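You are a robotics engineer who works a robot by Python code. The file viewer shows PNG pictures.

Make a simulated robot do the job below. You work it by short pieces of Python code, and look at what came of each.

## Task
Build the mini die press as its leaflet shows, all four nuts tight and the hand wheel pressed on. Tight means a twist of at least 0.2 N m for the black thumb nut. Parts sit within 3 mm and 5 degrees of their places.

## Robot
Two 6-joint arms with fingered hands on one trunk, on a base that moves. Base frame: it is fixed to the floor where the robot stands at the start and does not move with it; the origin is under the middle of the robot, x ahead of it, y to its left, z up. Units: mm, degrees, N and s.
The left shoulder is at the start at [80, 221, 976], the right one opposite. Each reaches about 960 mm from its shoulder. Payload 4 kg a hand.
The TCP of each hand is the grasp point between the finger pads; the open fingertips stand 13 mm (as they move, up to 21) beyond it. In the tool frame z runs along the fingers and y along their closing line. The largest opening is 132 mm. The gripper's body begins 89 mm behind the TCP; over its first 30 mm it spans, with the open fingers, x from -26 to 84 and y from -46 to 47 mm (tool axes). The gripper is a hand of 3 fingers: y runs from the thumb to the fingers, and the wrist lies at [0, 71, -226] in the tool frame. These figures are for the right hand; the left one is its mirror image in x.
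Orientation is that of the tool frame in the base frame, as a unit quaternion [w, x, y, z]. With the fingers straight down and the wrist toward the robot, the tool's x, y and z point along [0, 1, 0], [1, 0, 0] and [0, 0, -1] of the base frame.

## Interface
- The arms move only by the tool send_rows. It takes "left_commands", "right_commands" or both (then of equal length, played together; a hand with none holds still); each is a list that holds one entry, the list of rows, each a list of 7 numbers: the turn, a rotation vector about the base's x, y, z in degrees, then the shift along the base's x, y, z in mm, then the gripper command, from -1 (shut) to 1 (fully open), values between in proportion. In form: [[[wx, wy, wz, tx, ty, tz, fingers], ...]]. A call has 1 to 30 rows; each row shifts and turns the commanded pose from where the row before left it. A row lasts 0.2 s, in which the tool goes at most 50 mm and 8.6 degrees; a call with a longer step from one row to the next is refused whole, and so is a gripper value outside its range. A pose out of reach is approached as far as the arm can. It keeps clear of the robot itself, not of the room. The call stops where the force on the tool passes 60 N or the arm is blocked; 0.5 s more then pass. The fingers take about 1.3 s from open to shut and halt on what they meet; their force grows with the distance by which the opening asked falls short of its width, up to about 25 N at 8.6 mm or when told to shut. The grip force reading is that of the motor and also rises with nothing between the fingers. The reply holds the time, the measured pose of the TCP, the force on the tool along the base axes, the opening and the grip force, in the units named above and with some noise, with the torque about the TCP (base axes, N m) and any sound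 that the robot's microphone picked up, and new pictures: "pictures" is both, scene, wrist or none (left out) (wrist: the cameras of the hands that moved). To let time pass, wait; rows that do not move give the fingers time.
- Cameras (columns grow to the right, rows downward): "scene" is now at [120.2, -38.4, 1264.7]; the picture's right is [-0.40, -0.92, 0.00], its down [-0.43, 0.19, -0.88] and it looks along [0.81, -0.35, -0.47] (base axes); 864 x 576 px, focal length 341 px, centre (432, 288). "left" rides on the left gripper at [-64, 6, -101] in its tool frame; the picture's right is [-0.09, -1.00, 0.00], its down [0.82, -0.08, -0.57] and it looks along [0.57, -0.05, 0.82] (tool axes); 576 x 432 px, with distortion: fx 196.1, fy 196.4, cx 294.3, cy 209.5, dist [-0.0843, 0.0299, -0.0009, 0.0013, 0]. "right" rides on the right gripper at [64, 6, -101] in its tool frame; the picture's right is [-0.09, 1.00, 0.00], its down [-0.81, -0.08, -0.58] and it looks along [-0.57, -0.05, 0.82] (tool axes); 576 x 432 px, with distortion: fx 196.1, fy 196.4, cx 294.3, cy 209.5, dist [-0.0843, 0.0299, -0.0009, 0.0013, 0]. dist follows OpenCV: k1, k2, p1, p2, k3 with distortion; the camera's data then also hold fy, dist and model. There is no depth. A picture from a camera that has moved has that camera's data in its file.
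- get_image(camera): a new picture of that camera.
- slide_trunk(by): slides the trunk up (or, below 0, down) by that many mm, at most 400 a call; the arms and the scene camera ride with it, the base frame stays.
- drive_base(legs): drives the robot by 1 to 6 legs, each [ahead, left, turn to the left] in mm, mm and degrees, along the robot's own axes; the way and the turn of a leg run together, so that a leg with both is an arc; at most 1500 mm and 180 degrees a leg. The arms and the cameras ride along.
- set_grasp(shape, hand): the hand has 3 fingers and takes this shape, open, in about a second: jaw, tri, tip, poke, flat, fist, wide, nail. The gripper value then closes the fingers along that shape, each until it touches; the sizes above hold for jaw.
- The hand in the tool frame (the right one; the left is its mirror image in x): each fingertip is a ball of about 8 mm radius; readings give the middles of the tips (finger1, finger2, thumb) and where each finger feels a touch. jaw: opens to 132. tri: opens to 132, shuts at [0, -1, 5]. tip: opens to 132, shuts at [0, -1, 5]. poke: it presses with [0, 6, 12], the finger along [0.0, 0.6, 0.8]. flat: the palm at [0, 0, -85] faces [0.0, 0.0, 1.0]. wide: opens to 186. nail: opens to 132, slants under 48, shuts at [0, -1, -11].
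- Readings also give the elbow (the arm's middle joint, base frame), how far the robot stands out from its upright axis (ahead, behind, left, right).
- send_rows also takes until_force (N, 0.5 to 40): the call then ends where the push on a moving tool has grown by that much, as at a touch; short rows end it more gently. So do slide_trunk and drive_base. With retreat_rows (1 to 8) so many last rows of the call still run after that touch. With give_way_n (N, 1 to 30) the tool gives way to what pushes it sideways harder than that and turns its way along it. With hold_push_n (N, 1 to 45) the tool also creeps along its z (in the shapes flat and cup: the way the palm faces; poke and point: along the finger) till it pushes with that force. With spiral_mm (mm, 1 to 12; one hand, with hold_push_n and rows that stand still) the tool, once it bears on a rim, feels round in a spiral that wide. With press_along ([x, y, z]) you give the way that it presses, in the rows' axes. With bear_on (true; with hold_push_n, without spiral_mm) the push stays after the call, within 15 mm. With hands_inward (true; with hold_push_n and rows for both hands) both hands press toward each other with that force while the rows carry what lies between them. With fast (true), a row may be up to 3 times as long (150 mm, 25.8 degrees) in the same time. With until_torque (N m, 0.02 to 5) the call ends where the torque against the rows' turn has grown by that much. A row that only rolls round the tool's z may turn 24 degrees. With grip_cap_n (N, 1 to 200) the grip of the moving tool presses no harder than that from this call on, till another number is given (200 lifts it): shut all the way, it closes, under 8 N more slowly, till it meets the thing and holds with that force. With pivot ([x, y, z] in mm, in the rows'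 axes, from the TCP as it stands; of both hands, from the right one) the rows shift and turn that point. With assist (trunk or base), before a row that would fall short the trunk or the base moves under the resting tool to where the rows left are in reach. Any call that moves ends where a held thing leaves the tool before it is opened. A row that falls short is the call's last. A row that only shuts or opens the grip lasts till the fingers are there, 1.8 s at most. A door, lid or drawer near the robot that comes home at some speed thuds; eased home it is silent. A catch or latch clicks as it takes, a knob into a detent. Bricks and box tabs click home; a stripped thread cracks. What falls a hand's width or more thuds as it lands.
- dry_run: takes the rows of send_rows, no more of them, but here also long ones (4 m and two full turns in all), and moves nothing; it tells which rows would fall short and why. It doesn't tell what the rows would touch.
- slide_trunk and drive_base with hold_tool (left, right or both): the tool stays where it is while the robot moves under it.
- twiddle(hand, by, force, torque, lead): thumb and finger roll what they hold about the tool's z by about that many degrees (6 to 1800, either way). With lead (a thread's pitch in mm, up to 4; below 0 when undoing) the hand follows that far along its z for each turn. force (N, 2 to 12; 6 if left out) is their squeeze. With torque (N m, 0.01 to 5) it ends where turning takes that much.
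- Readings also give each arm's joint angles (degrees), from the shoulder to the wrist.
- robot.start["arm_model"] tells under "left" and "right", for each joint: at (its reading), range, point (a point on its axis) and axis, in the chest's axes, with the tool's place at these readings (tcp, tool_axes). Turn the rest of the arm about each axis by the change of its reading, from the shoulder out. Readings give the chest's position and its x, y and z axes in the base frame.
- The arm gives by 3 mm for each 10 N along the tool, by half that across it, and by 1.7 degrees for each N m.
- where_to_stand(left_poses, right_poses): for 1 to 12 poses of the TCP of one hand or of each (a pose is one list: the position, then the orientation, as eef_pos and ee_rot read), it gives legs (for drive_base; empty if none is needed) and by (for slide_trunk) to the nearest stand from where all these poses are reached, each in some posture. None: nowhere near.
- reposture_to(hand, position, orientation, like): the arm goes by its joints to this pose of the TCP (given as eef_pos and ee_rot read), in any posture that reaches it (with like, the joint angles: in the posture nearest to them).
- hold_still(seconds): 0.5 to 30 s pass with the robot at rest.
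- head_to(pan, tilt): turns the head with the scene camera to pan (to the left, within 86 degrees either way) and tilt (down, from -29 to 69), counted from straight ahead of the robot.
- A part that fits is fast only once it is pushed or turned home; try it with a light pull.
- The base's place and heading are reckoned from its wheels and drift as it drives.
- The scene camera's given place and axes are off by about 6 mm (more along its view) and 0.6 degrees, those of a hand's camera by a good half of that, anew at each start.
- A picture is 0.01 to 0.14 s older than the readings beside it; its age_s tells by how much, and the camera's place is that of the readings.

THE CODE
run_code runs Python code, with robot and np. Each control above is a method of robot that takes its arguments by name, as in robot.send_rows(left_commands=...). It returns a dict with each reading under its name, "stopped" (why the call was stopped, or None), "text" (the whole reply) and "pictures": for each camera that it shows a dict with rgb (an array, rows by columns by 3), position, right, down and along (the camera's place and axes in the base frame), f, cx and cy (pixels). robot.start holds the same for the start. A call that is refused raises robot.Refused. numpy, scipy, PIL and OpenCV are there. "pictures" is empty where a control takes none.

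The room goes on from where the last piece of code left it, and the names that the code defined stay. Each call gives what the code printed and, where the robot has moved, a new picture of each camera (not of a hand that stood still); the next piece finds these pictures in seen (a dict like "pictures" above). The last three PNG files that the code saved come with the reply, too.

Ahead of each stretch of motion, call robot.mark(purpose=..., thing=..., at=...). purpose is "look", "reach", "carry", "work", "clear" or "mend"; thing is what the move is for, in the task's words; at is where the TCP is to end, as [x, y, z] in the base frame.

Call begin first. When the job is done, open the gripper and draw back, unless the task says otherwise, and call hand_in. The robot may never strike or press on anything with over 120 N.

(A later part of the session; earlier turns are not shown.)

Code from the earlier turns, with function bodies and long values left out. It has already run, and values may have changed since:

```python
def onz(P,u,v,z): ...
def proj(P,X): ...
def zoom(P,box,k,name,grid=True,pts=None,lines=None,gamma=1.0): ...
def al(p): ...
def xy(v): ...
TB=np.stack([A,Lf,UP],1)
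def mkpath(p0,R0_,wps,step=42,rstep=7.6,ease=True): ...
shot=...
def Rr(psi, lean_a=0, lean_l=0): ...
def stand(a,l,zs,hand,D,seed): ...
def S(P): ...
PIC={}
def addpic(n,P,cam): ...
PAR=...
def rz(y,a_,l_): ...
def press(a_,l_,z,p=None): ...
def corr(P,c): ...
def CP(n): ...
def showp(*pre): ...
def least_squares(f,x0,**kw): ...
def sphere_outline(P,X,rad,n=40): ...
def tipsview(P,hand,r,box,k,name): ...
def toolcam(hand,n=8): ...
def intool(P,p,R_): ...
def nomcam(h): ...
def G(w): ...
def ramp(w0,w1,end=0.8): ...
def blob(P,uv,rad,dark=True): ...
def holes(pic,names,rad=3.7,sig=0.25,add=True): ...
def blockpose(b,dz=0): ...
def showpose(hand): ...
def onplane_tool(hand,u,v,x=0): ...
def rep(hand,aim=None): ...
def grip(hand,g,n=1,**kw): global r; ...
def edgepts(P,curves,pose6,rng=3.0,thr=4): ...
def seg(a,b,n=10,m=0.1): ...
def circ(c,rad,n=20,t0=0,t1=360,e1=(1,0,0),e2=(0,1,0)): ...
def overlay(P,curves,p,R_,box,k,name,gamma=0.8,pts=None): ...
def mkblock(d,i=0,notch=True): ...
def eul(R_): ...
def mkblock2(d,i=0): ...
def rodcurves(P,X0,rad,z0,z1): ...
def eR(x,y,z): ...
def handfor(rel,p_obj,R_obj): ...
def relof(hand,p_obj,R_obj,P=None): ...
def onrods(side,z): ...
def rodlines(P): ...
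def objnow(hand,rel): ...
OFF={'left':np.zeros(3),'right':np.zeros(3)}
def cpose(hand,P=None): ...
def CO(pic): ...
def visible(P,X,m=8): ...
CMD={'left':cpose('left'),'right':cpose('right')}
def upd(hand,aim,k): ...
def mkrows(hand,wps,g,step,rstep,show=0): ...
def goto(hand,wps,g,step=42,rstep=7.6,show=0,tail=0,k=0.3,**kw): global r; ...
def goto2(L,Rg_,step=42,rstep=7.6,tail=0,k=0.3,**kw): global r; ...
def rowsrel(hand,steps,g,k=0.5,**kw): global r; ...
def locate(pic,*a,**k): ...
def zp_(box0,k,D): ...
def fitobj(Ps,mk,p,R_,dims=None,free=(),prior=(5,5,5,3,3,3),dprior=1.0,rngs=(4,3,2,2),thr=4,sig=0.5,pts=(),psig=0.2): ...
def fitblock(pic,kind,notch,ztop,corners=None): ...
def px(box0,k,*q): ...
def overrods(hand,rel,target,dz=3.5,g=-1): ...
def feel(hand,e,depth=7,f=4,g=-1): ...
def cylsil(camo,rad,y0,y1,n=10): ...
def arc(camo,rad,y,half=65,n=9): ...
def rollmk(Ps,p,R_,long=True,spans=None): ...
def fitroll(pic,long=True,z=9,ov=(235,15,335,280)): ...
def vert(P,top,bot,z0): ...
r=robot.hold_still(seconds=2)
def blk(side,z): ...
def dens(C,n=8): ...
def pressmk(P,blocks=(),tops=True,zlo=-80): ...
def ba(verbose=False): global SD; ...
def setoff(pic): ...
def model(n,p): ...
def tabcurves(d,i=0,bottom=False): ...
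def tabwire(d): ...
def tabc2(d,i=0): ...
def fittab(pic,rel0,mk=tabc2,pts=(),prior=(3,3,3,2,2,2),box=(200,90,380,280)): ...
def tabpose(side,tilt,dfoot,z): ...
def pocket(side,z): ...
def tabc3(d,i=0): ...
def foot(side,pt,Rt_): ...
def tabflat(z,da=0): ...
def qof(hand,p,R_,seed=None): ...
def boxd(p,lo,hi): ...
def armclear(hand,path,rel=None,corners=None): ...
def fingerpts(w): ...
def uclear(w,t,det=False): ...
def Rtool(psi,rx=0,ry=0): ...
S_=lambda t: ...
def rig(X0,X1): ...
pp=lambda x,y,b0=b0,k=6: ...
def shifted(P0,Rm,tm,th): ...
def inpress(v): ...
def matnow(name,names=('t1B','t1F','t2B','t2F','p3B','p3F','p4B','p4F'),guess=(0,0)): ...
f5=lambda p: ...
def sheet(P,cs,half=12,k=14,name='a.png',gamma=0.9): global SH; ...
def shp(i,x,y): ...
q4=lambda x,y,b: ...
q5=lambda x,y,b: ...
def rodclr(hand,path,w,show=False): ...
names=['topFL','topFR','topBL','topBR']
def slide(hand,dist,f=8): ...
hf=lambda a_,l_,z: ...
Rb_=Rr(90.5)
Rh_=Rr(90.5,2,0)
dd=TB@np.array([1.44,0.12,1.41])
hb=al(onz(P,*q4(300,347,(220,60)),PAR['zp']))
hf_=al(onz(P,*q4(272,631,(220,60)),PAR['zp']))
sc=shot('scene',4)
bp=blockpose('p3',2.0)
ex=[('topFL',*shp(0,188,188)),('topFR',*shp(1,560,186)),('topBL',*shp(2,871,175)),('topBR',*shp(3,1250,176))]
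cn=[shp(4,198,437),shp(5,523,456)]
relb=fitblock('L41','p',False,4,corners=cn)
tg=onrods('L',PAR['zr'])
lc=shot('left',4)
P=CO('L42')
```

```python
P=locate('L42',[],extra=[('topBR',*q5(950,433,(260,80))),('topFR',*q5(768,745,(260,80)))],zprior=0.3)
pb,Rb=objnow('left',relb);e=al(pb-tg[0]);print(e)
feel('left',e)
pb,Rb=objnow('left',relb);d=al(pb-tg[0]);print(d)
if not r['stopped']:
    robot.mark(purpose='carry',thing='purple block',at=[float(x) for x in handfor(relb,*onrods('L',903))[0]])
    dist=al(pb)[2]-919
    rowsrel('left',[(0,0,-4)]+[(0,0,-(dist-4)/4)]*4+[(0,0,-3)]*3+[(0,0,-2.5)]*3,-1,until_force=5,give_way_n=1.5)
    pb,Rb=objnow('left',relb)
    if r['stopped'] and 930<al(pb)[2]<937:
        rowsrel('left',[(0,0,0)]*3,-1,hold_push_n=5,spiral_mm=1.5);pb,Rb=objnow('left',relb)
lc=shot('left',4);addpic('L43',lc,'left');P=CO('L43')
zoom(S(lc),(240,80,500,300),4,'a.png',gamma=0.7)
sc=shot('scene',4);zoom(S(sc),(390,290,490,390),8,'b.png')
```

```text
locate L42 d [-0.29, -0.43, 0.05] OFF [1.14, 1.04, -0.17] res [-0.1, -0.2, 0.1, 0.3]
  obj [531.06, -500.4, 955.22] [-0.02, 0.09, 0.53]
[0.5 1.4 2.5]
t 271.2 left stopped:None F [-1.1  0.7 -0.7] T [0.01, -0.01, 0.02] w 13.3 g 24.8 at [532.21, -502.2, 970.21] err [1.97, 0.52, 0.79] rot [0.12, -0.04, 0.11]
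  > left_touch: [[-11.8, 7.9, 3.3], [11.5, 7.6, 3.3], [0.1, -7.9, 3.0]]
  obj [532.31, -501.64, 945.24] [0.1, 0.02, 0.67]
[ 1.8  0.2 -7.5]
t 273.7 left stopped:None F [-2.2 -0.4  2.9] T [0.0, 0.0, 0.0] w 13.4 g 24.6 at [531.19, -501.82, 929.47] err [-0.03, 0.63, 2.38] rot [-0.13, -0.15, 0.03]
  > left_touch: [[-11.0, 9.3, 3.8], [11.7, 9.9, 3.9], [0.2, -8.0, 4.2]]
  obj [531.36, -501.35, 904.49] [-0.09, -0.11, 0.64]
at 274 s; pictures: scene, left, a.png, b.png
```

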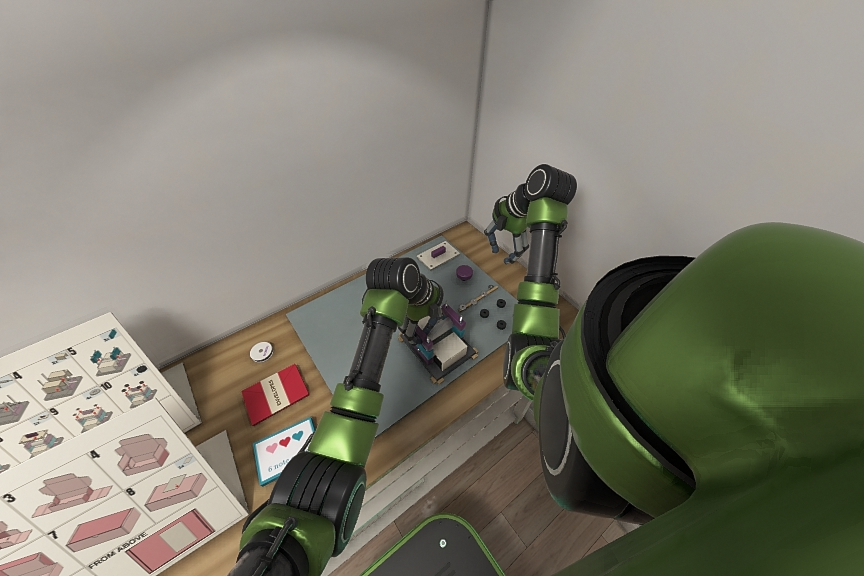

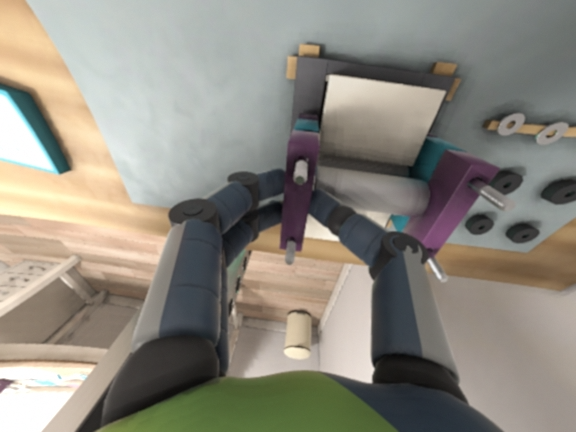

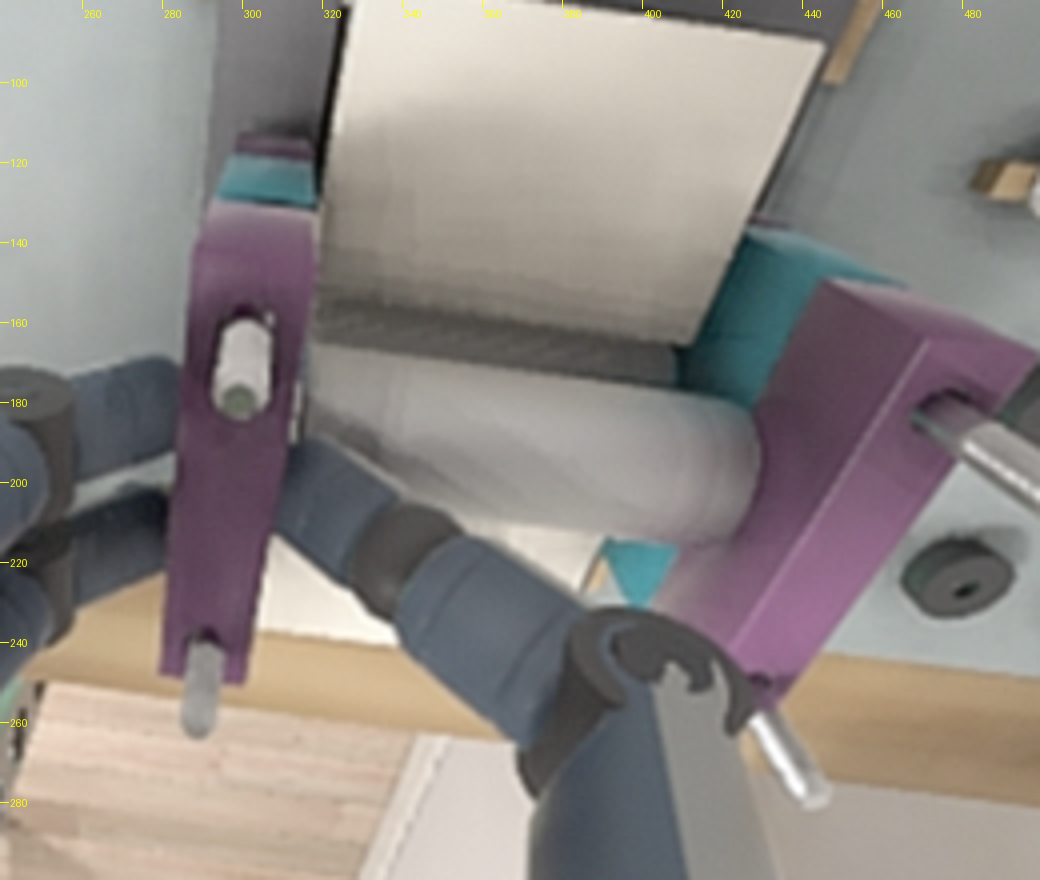

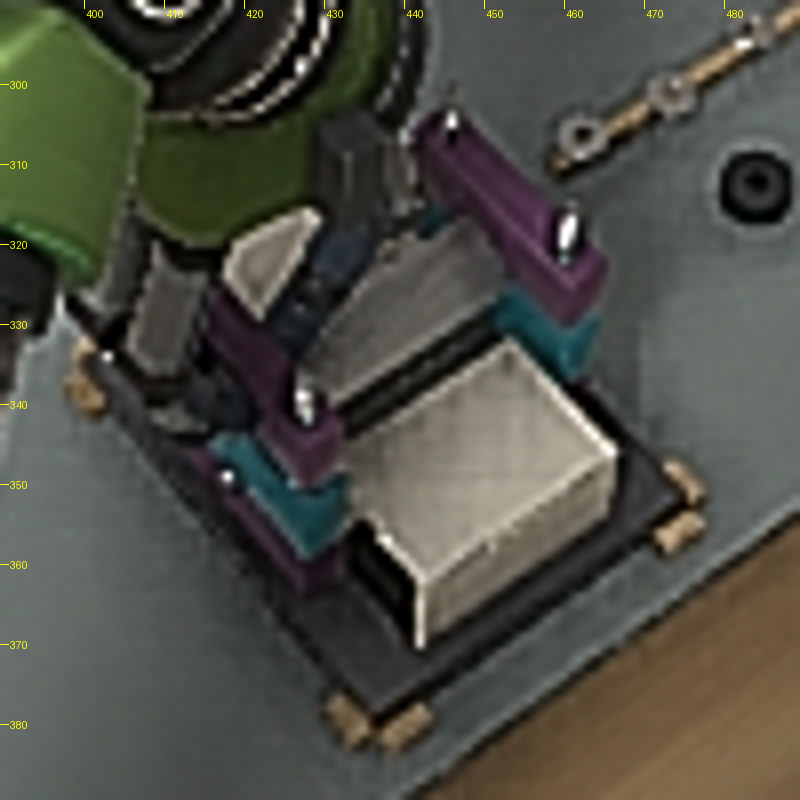

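```python
robot.mark(purpose='clear',thing='purple block',at=[float(x) for x in cpose('left')[0]+[0,0,55]])
grip('left',G(26))
sc=shot('scene',4);zoom(S(sc),(390,290,490,390),8,'b.png')
am=robot.start['arm_model']['right'];print(am if not isinstance(am,dict) else {k:(v if k!='joints' else [(j['range']) for j in v]) for k,v in am.items()})
c=al(np.array(r['chest position']));print(c)
q=np.array(r['right_joint angles'])
D={'pl945':([796,-753,945],Rr(180.6)),'pl885':([796,-753,885],Rr(180.6)),'pl850':([796,-753,850],Rr(180.6)),'pl850-4':([796,-753,850],Rr(180.6,-4,0)),'mid':([680,-650,990],Rr(180.6)),'over':([531,-551,990],Rr(180.6)),'over-4':([531,-551,990],Rr(180.6,-4,0)),'over,-5':([531,-551,990],Rr(180.6,0,-5)),'seat':([531,-551,950],Rr(180.6))}
for dz in (0,-40,-70): stand(c[0],c[1],c[2]+dz,'right',D,q)
```

```text
t 275.1 left stopped:None F [-0.1  2.2  8. ] T [-0.12, 0.01, -0.03] w 27.1 g 0.1 at [532.79, -501.92, 931.52]
  > left_touch: [-, -, [0.3, -23.9, 14.2]]
  tips [[-11.6, 21.2, 5.0], [12.4, 21.0, 4.8], [-0.8, -22.3, 3.6]]
{'at': [2.83, 79.82, 0.0, 130.23, 1.94, 110.0, -1.51], 'range': [[-107.0, 107.0], [-66.0, 124.0], [0.0, 0.0], [2.0, 147.0], [-164.0, 164.0], [-115.0, 115.0], [-172.0, 172.0]], 'point': [[78.4, -220.8, 103.9], [78.6, -220.8, 0.3], [189.2, -226.2, -19.5], [453.9, -239.3, -28.1], [431.9, -238.2, 85.6], [315.3, -232.5, 286.7], [270.4, -232.5, 233.0]], 'axis': [[0.0015, -0.0001, -1.0], [-0.0494, -0.9988, 0.0], [0.0, 0.0, 0.0], [-0.0494, -0.9988, 0.0], [-0.5014, 0.0248, 0.8649], [-0.0202, -0.9997, 0.017], [-0.6413, -0.0001, -0.7673]], 'slides': [False, False, False, False, False, False, False], 'tcp': [245.0, -232.5, 61.0], 'tool_axes': [[0.0, 1.0, -0.0001], [1.0, 0.0, 0.0019], [0.0019, -0.0001, -1.0]]}
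[  62.8 -208.3 1358.8]
--- 62.822999107963746 -208.33547653503658 1358.8 right
pl945   [ 29.  53.  44.  21. -63. 146.] m26 e0 elb [ 425. -586. 1166.]
pl885   [ 29.  55.  29.  24. -51. 141.] m27 e0 elb [ 430. -590. 1178.]
pl850   [ 29.  55.  25.  25. -46. 139.] m23 e4 elb [ 447. -599. 1217.]
pl850-4 [ 28.  57.  21.  23. -42. 138.] m19 e0 elb [ 437. -586. 1186.]
mid     [ 25.  29.  96.  16. -88. 159.] m13 e0 elb [ 337. -521. 1050.]
over    [ 21.   7. 130.  14. -99. 165.] m7 e0 elb [ 217. -458.  991.]
over-4  [ 19.   6. 131.   9. -98. 164.] m8 e0 elb [ 214. -453.  990.]
over,-5 [ 22.   3. 133.  16. -94. 164.] m8 e0 elb [ 197. -452.  987.]
seat    [ 21.   2. 127.  14. -92. 164.] m8 e0 elb [ 192. -448.  986.]
--- 62.822999107963746 -208.33547653503658 1318.8 right
pl945   [ 29.  54.  49.  20. -68. 149.] m23 e0 elb [ 427. -588. 1131.]
pl885   [ 29.  53.  40.  22. -59. 145.] m27 e0 elb [ 425. -587. 1127.]
pl850   [ 29.  55.  31.  24. -53. 142.] m29 e0 elb [ 429. -589. 1136.]
pl850-4 [ 28.  52.  37.  19. -53. 143.] m29 e0 elb [ 424. -578. 1119.]
mid     [ 25.  32.  98.  16. -93. 160.] m12 e0 elb [ 352. -529. 1023.]
over    [  21.   11.  133.   14. -106.  167.] m5 e0 elb [ 246. -469.  959.]
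over-4  [  19.   11.  134.   10. -105.  165.] m7 e0 elb [ 244. -463.  958.]
over,-5 [  22.    8.  136.   16. -101.  167.] m5 e0 elb [ 227. -464.  954.]
seat    [ 21.   7. 130.  14. -99. 165.] m7 e0 elb [ 217. -458.  951.]
--- 62.822999107963746 -208.33547653503658 1288.8 right
pl945   [ 29.  55.  52.  20. -72. 150.] m22 e0 elb [ 430. -589. 1107.]
pl885   [ 29.  53.  45.  21. -64. 147.] m25 e0 elb [ 425. -587. 1097.]
pl850   [ 29.  54.  39.  22. -58. 145.] m27 e0 elb [ 425. -587. 1098.]
pl850-4 [ 28.  51.  43.  18. -58. 146.] m26 e0 elb [ 421. -577. 1084.]
mid     [ 25.  35.  99.  16. -97. 162.] m10 e0 elb [ 364. -534. 1004.]
over    [  21.   16.  134.   15. -111.  169.] m3 e0 elb [ 270. -478.  938.]
over-4  [  19.   15.  135.   10. -111.  166.] m4 e0 elb [ 268. -472.  937.]
over,-5 [  22.   13.  137.   17. -107.  168.] m4 e0 elb [ 252. -474.  932.]
seat    [  21.   10.  132.   14. -104.  167.] m5 e0 elb [ 238. -466.  927.]
at 275 s; pictures: scene, left, b.png
```

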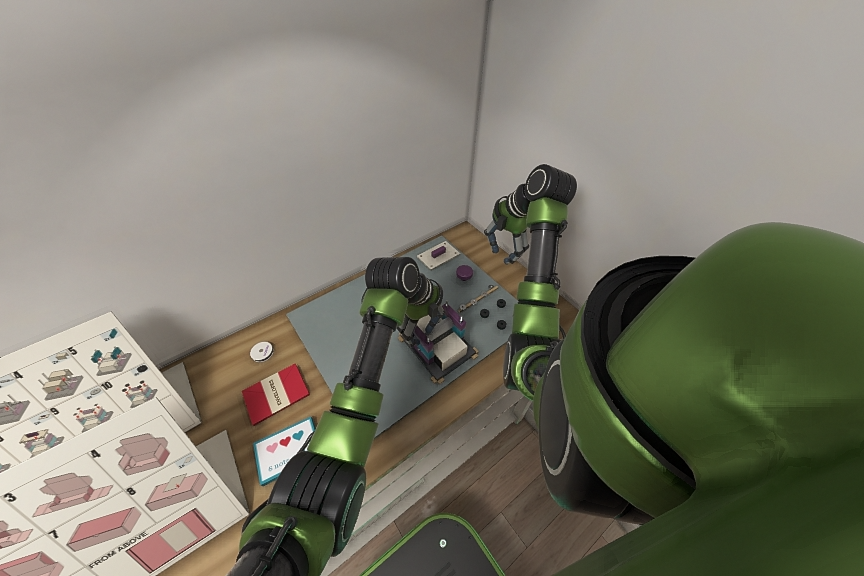

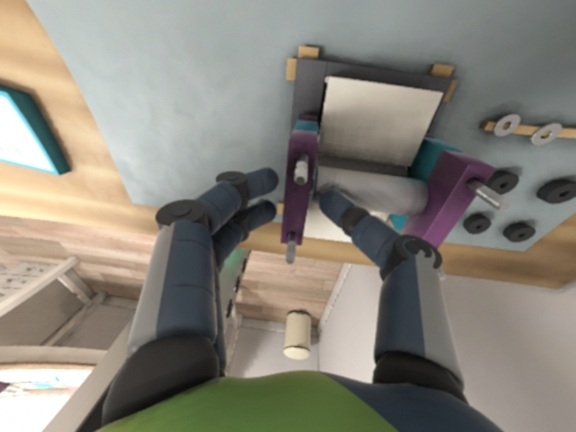

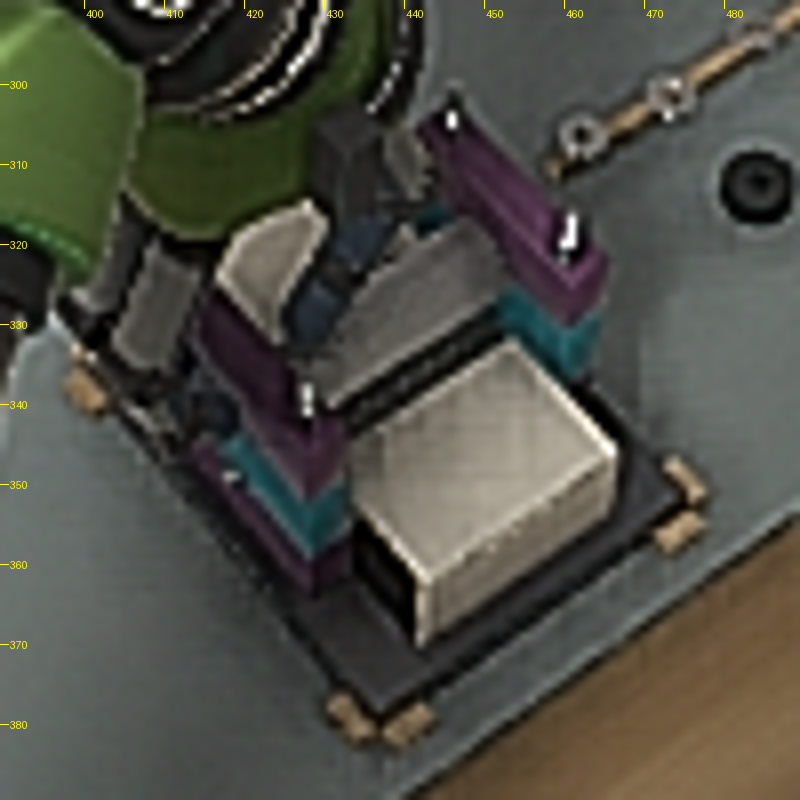

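```python
CMD['left']=cpose('left');p0_,R0_=CMD['left'];a0=al(p0_)
LPARK=(xy([500,-320,1005]),Rr(90,-10,0))
wl=[(xy(a0+[0,0,22]),R0_),(xy([a0[0],a0[1]+5,980]),R0_),(xy([520,-430,1000]),Rr(90,-3,0)),LPARK]
rodclr('left',mkpath(*CMD['left'],wl),27)
Rpl=Rr(180.6)
wr=[(xy([720,-765,975]),Rr(184)),(xy([PAR['pla'],PAR['pll'],935]),Rpl)]
robot.mark(purpose='reach',thing='top plate',at=[float(x) for x in xy([PAR['pla'],PAR['pll'],851])])
goto2((wl,G(27),0),(wr,G(26),1),k=0.6)
r=robot.slide_trunk(by=-50)
for h in('left','right'): CMD[h]=cpose(h);rep(h)
rc=shot('right',4);addpic('R38',rc,'right');P=CO('R38')
pn=['plFL','plFR','plBL','plBR']
zoom(S(rc),(190,60,390,260),6,'a.png',pts=[proj(P,xy(model(n,PAR)))[0] for n in pn])
```

```text
rod clearance [14, 28, 41, 69, 102, 137, 154]
rows 7 min margin 17 max joint step 12
rows 7 min margin 18 max joint step 13
t 278.2 left stopped:None F [-0.3 -0.1  0. ] T [0.01, -0.0, 0.0] w 26.9 g 0.1 at [500.3, -318.74, 999.99] err [0.3, 1.26, -5.01] rot [0.66, -0.0, 0.08]
t 278.2 right stopped:None F [0.2 0.5 0.1] T [0.01, -0.03, 0.01] w 26.5 g 0.1 at [796.37, -751.77, 933.31] err [0.27, 1.7, -1.69] rot [-0.3, -0.19, -0.09]
t 279.4 left stopped:None F [-0.1 -0.3  0.5] T [-0.0, -0.01, 0.02] w 26.9 g 0.1 at [498.18, -319.56, 950.19]
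t 279.4 right stopped:None F [-0.2  0.2  0.3] T [0.04, -0.01, 0.02] w 26.5 g 0.0 at [794.24, -753.83, 885.62]
at 279 s; pictures: scene, right, left, a.png
```

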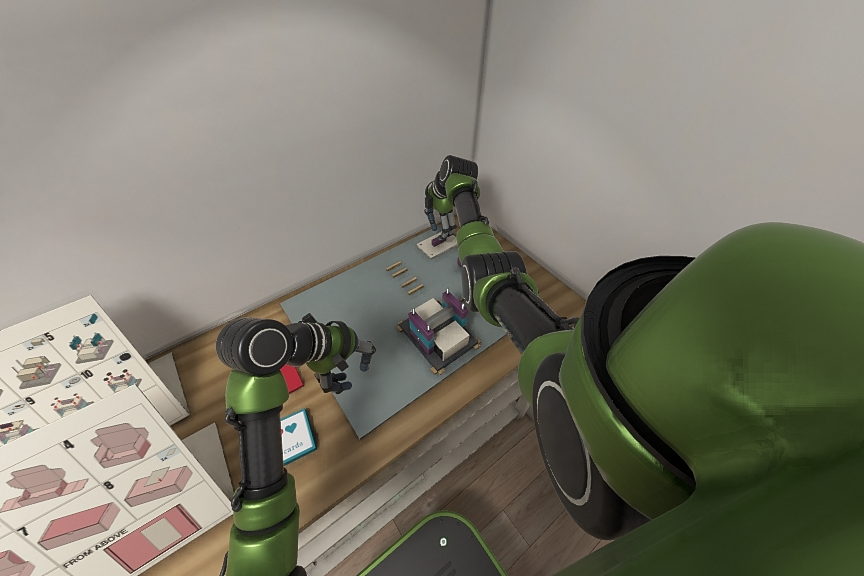

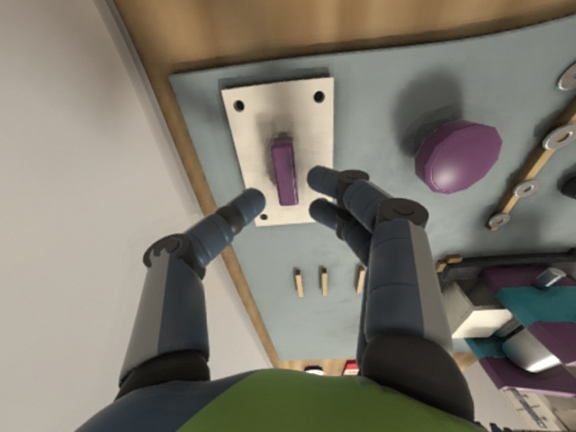

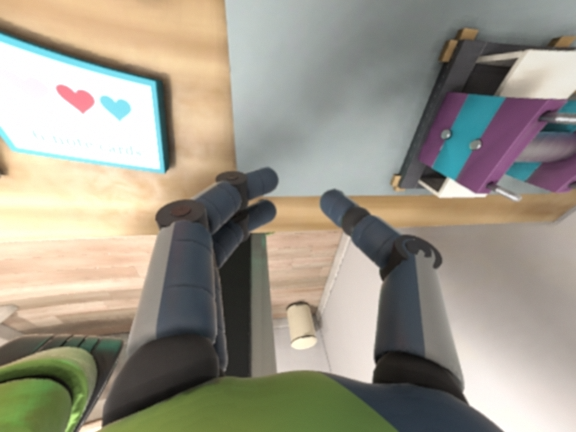

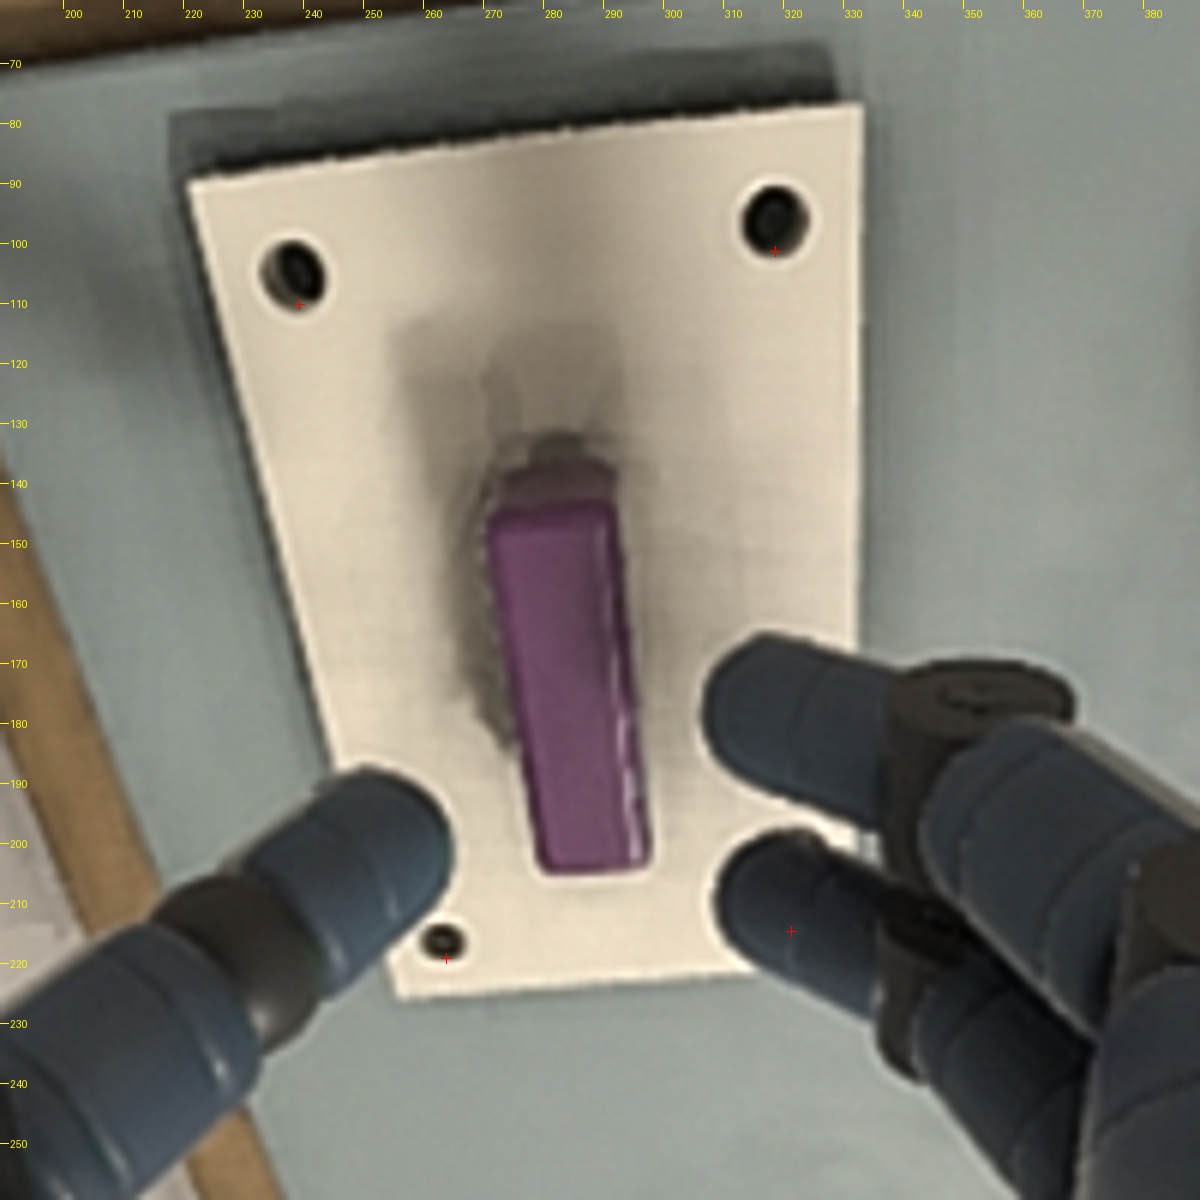

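```python
q6=lambda x,y,b=(190,60):np.array((b[0]+x/6-.5,b[1]+y/6-.5))
P=locate('R38',[],extra=[('plBR',*q6(294,276)),('plFR',*q6(775,221)),('plBL',*q6(443,943))],zprior=3)
def inpl(v):
    d=np.array(v[:2])-[PAR['pla'],PAR['pll']];return np.r_[rz(-PAR['ply'],*d),v[2]].round(1)
for x,y in((186,182),(863,102),(397,999),(503,468),(613,458)): print(inpl(al(onz(P,*q6(x,y),PAR['zpl']))))
for z in (850,852.5,855,857):
    print(z,[inpl(al(onz(P,*q6(x,y),z))).tolist() for x,y in((486,512),(614,499),(538,877),(655,868))])
showpose('right')
```

```text
locate R38 d [0.03, 3.12, 0.09] OFF [0.68, 2.71, -1.69] res [-0.1, -0.0, -0.0, 0.1, 0.1, -0.0]
[ 37.7 -59.7 836.5]
[-37.8 -59.7 836.5]
[ 37.9  59.7 836.5]
[  6.9 -24.3 836.5]
[ -7.  -24.1 836.5]
850 [[7.9, -22.9, 850.0], [-7.1, -22.9, 850.0], [8.9, 28.6, 850.0], [-7.6, 28.7, 850.0]]
852.5 [[7.6, -23.6, 852.5], [-7.2, -23.6, 852.5], [8.5, 26.9, 852.5], [-7.7, 27.0, 852.5]]
855 [[7.2, -24.3, 855.0], [-7.2, -24.4, 855.0], [8.1, 25.2, 855.0], [-7.8, 25.3, 855.0]]
857 [[6.9, -24.9, 857.0], [-7.3, -24.9, 857.0], [7.8, 23.9, 857.0], [-7.8, 24.0, 857.0]]
right cam-derived [794.27, -750.71, 885.71] psi,ry,rx [-179.42, -0.16, -0.2]
at 279 s; pictures: none, as the robot has not moved
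```

```python
pg=xy([PAR['pla'],PAR['pll'],852.5]);Rpl=Rr(180+PAR['ply'])
goto('right',[(pg+[0,0,14],Rpl),(pg,Rpl)],G(26),step=13,k=0.6,until_force=5)
if not r['stopped']:
    grip('right',-1)
    rc=shot('right',4);addpic('R39',rc,'right')
    zoom(S(rc),(170,60,410,300),4,'a.png')
```

```text
t 281.2 right stopped:None F [-0.6  0.2  0.2] T [0.0, 0.0, 0.02] w 26.5 g 0.0 at [796.46, -751.88, 851.9] err [0.36, 1.58, -0.6] rot [-0.1, -0.04, 0.01]
t 282.7 right stopped:None F [0.2 0.2 0.5] T [-0.02, 0.02, -0.02] w 12.9 g 24.7 at [796.43, -751.97, 852.04]
  > right_touch: [[12.6, 8.1, 4.5], [-11.6, 8.1, 4.4], [-0.3, -8.0, 3.4]]
  tips [[12.1, 12.8, 5.2], [-12.1, 13.0, 5.4], [0.2, -13.1, 3.2]]
at 283 s; pictures: scene, right, a.png
```

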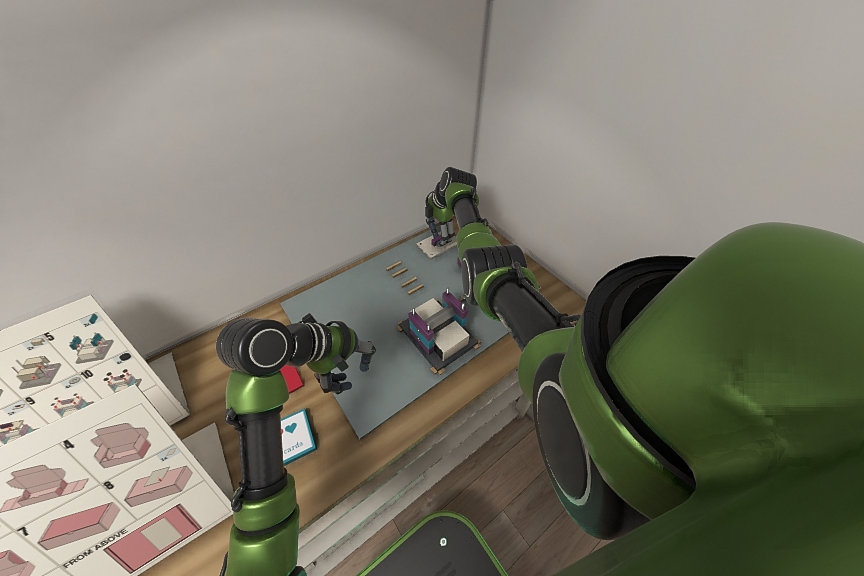

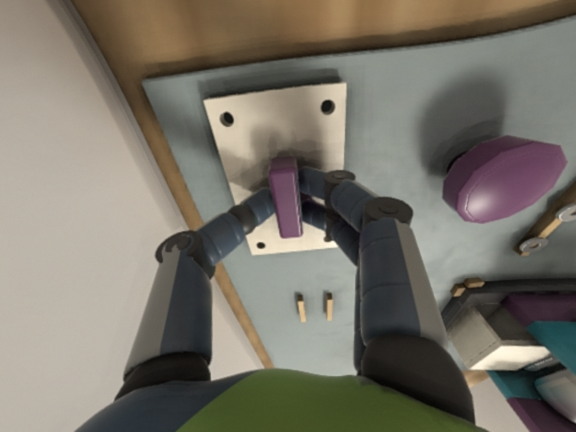

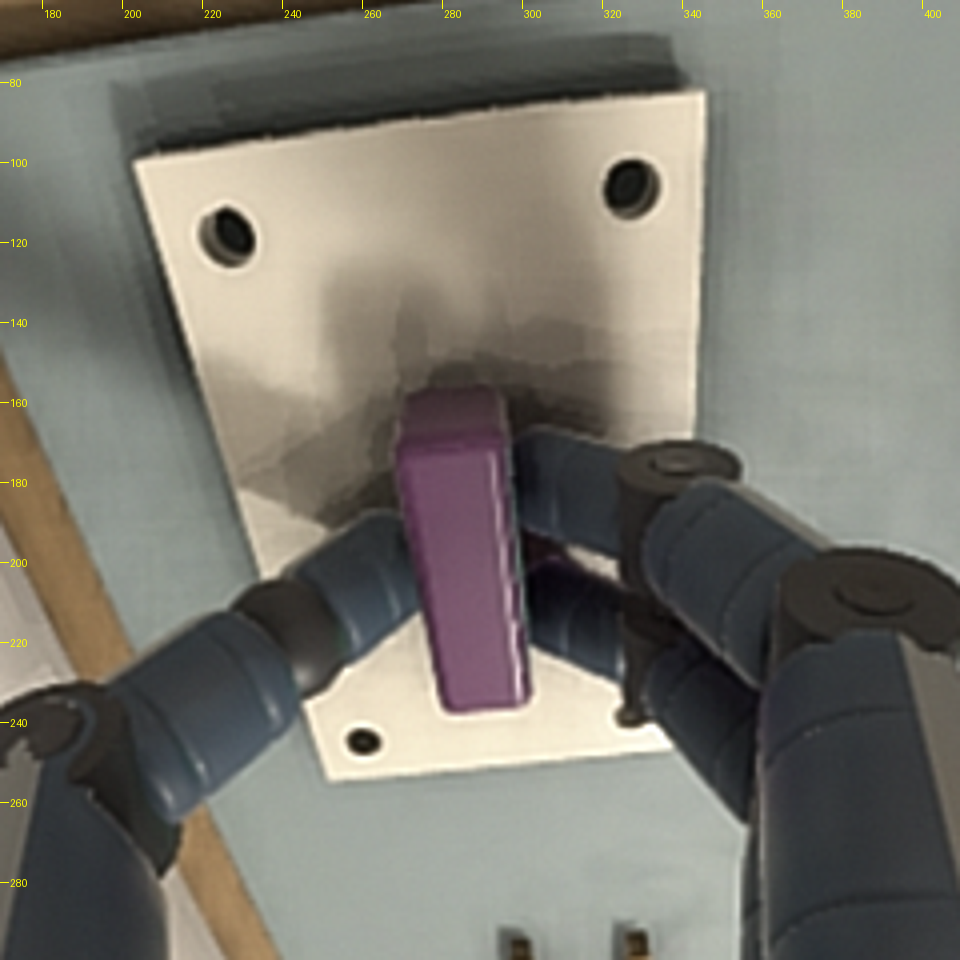

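```python
robot.mark(purpose='carry',thing='top plate',at=[float(x) for x in xy(press(0,0,951))])
r=robot.slide_trunk(by=50)
for h in('left','right'): CMD[h]=cpose(h);rep(h)
rc=shot('right',4);addpic('R40',rc,'right')
PD=dict(ha=37.8,hl=59.7,ra=27.9,rl=48.8,rh=3.6)
def mkplate(d,i=0):
    a_,l_=d['ha'],d['hl']
    return [circ((d['ra'],-d['rl'],0),d['rh']),circ((-d['ra'],-d['rl'],0),d['rh']),circ((d['ra'],d['rl'],0),d['rh']),seg((a_,-l_,0),(-a_,-l_,0),14),seg((a_,-l_,0),(a_,0,0),12),seg((-a_,-l_,0),(-a_,-12,0),10),seg((a_,l_,0),(-28,l_,0),12),seg((a_,l_,0),(a_,40,0),4)]
def fitplate(pic,rel0,ov=(190,60,370,270),free=()):
    P=CO(pic);ph,Rh=cpose('right',PIC[pic][0])
    pt,Rt_,d,M=fitobj([P],mkplate,ph+Rh@rel0[0],Rh@rel0[1],PD,free=free,prior=(3,3,3,4,4,3),rngs=(5,3,2,2))
    overlay(P,mkplate(d),pt,Rt_,ov,5,'a.png',gamma=0.9);rel=(Rh.T@(pt-ph),Rh.T@Rt_);print('plate top',al(pt),eul(Rt_),'in tool',rel[0].round(2));return rel
rel0=relof('right',xy([PAR['pla'],PAR['pll'],PAR['zpl']]),eR(0,0,PAR['ply']),PIC['R39'][0])
relp=fitplate('R39',rel0);relp=fitplate('R40',relp,free=('rh',))
```

```text
t 284.0 left stopped:None F [0.2 0.2 0.4] T [0.02, -0.02, -0.03] w 26.9 g 0.1 at [499.13, -319.41, 998.5]
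  > right_touch: [[10.8, 8.2, 5.3], [-12.0, 8.6, 5.2], [-0.6, -8.2, 3.0]]
t 284.0 right stopped:None F [-0.4 -0.7 -1.6] T [-0.02, 0.02, 0.01] w 12.8 g 25.1 at [797.47, -752.25, 900.01]
  > right_touch: [[10.8, 8.2, 5.3], [-12.0, 8.6, 5.2], [-0.6, -8.2, 3.0]]
fit n=112 med 0.17px dx [0.88, 1.16, 0.97, -0.02, -1.86, 0.27] sd [0.07, 0.06, 0.14, 0.13, 0.38, 0.08] {} []
plate top [ 797.  -752.3  837.4] [-0.02, -1.86, 0.9] in tool [ 0.3 -0.5 14.6]
fit n=112 med 0.21px dx [0.17, 0.05, -0.14, 0.05, -0.78, 0.03] sd [0.08, 0.06, 0.14, 0.12, 0.39, 0.08] {'rh': 3.78} []
plate top [ 798.2 -752.5  885.3] [0.09, -2.61, 0.88] in tool [ 0.2 -0.7 14.8]
at 284 s; pictures: scene, right, left, a.png
```

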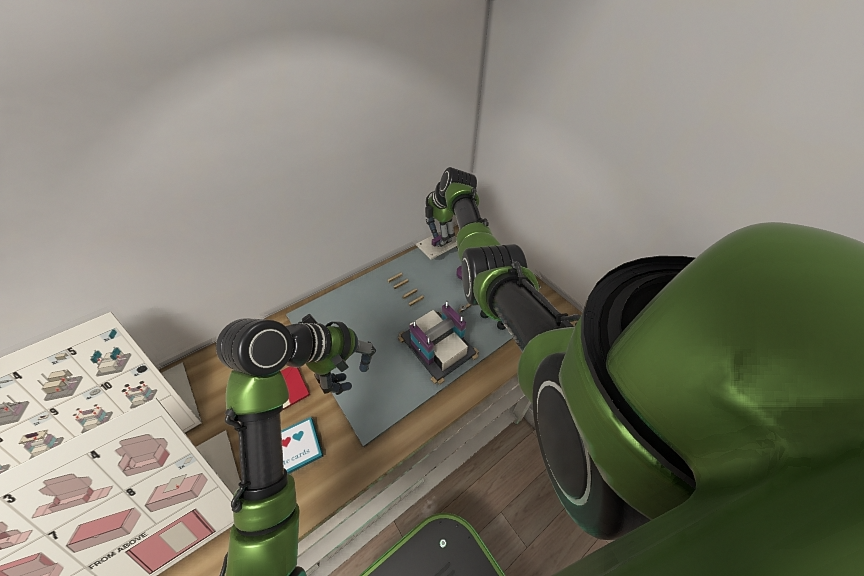

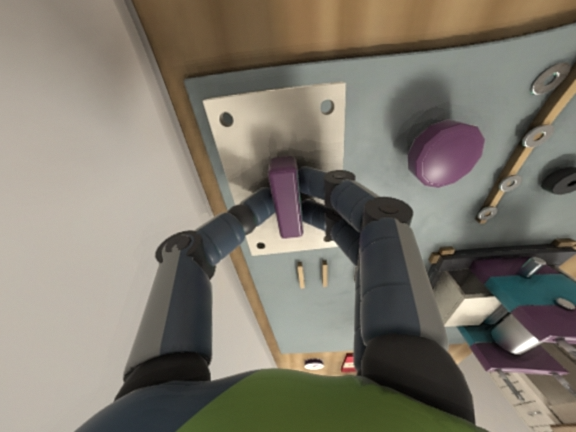

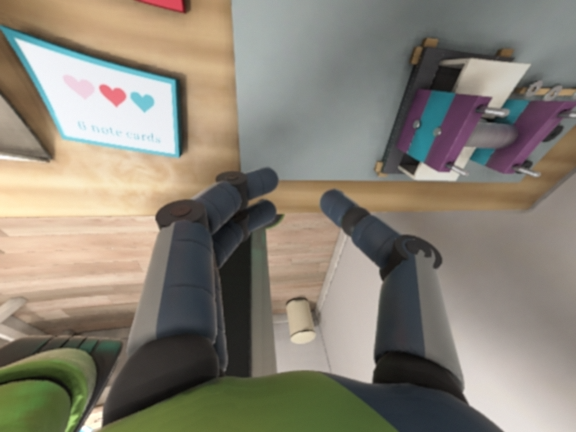

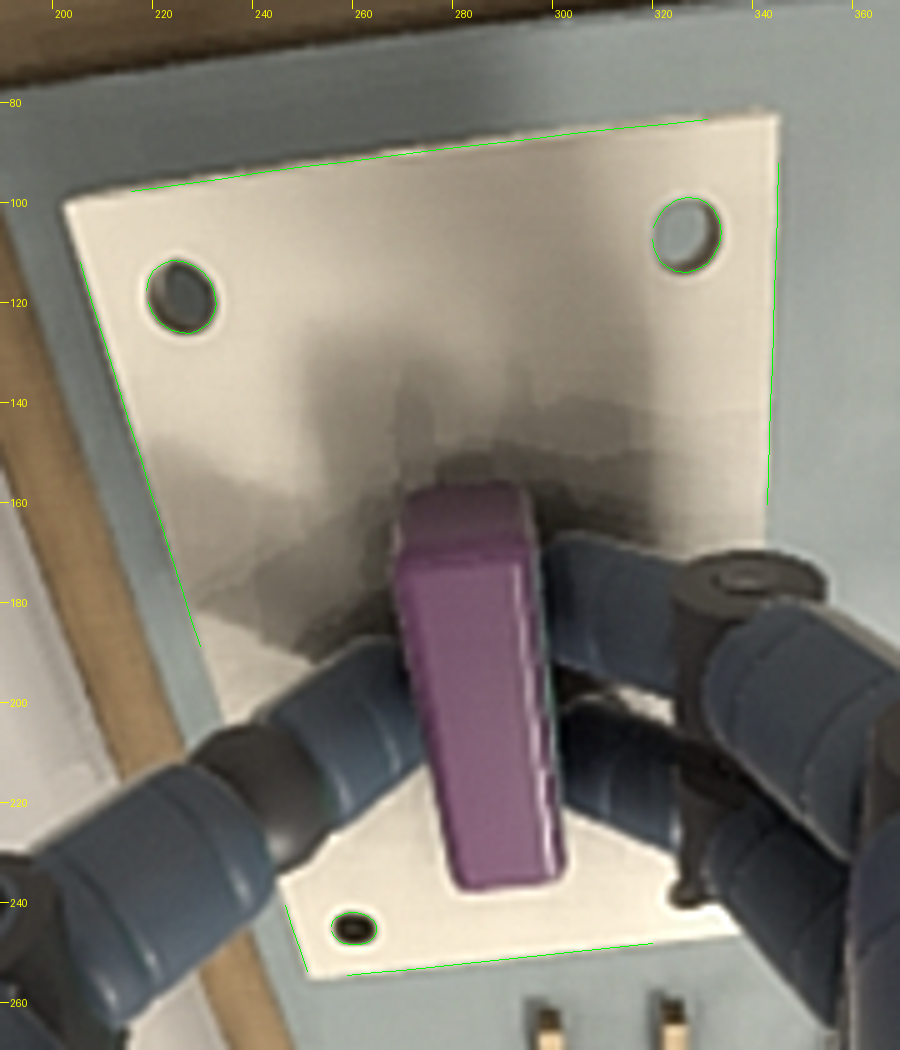

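```python
Rt=eR(0,0,PAR['yaw'])
hp_=lambda a_,l_,z: handfor(relp,xy(press(a_,l_,z)),Rt)
wps=[hp_(240,-180,930),hp_(150,-105,975),hp_(50,-28,978),hp_(0,0,969)]
path=mkpath(*CMD['right'],wps,12)
def plclr(p_,R_):
    pt=p_+R_@relp[0];Rq=R_@relp[1];return min(boxd(Rq.T@(xy(model('top'+n,PAR))-pt),[-38,-60,-6],[38,60,0]) for n in('FL','FR','BL','BR'))
print([round(plclr(*x)) for x in path])
goto('right',wps,-1,step=38,tail=1,k=0.6)
rc=shot('right',4);addpic('R41',rc,'right');relp=fitplate('R41',relp)
P=CO('R41');zoom(S(rc),(170,30,410,290),5,'b.png',pts=[proj(P,xy(model(n,PAR)))[0] for n in names+['baseFR','baseBR']])
lc=shot('left',4);addpic('L44',lc,'left');PL=CO('L44');zoom(S(lc),(440,60,576,220),7,'c.png',pts=[proj(PL,xy(model(n,PAR)))[0] for n in names])
```

```text
[227, 219, 210, 202, 192, 183, 173, 163, 153, 143, 133, 123, 113, 104, 94, 85, 77, 68, 59, 51, 42, 34, 27, 21, 19, 19, 19, 18, 16, 14, 12, 10]
rows 11 min margin 6 max joint step 13
t 287.6 right stopped:None F [ 0.2  0.2 -0.2] T [0.0, 0.0, 0.01] w 12.9 g 25.1 at [532.57, -550.57, 984.31] err [1.57, -0.24, 0.55] rot [0.27, 0.12, 0.28]
  > right_touch: [[11.7, 8.3, 4.9], [-12.3, 8.5, 5.5], [0.1, -8.0, 2.7]]
fit n=111 med 0.23px dx [0.21, -0.2, 0.08, -0.05, -0.03, 0.31] sd [0.08, 0.08, 0.15, 0.13, 0.4, 0.08] {} []
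plate top [ 532.8 -551.   969.6] [0.22, 0.09, 1.19] in tool [ 0.4 -0.9 14.7]
at 288 s; pictures: scene, right, a.png, b.png, c.png
```

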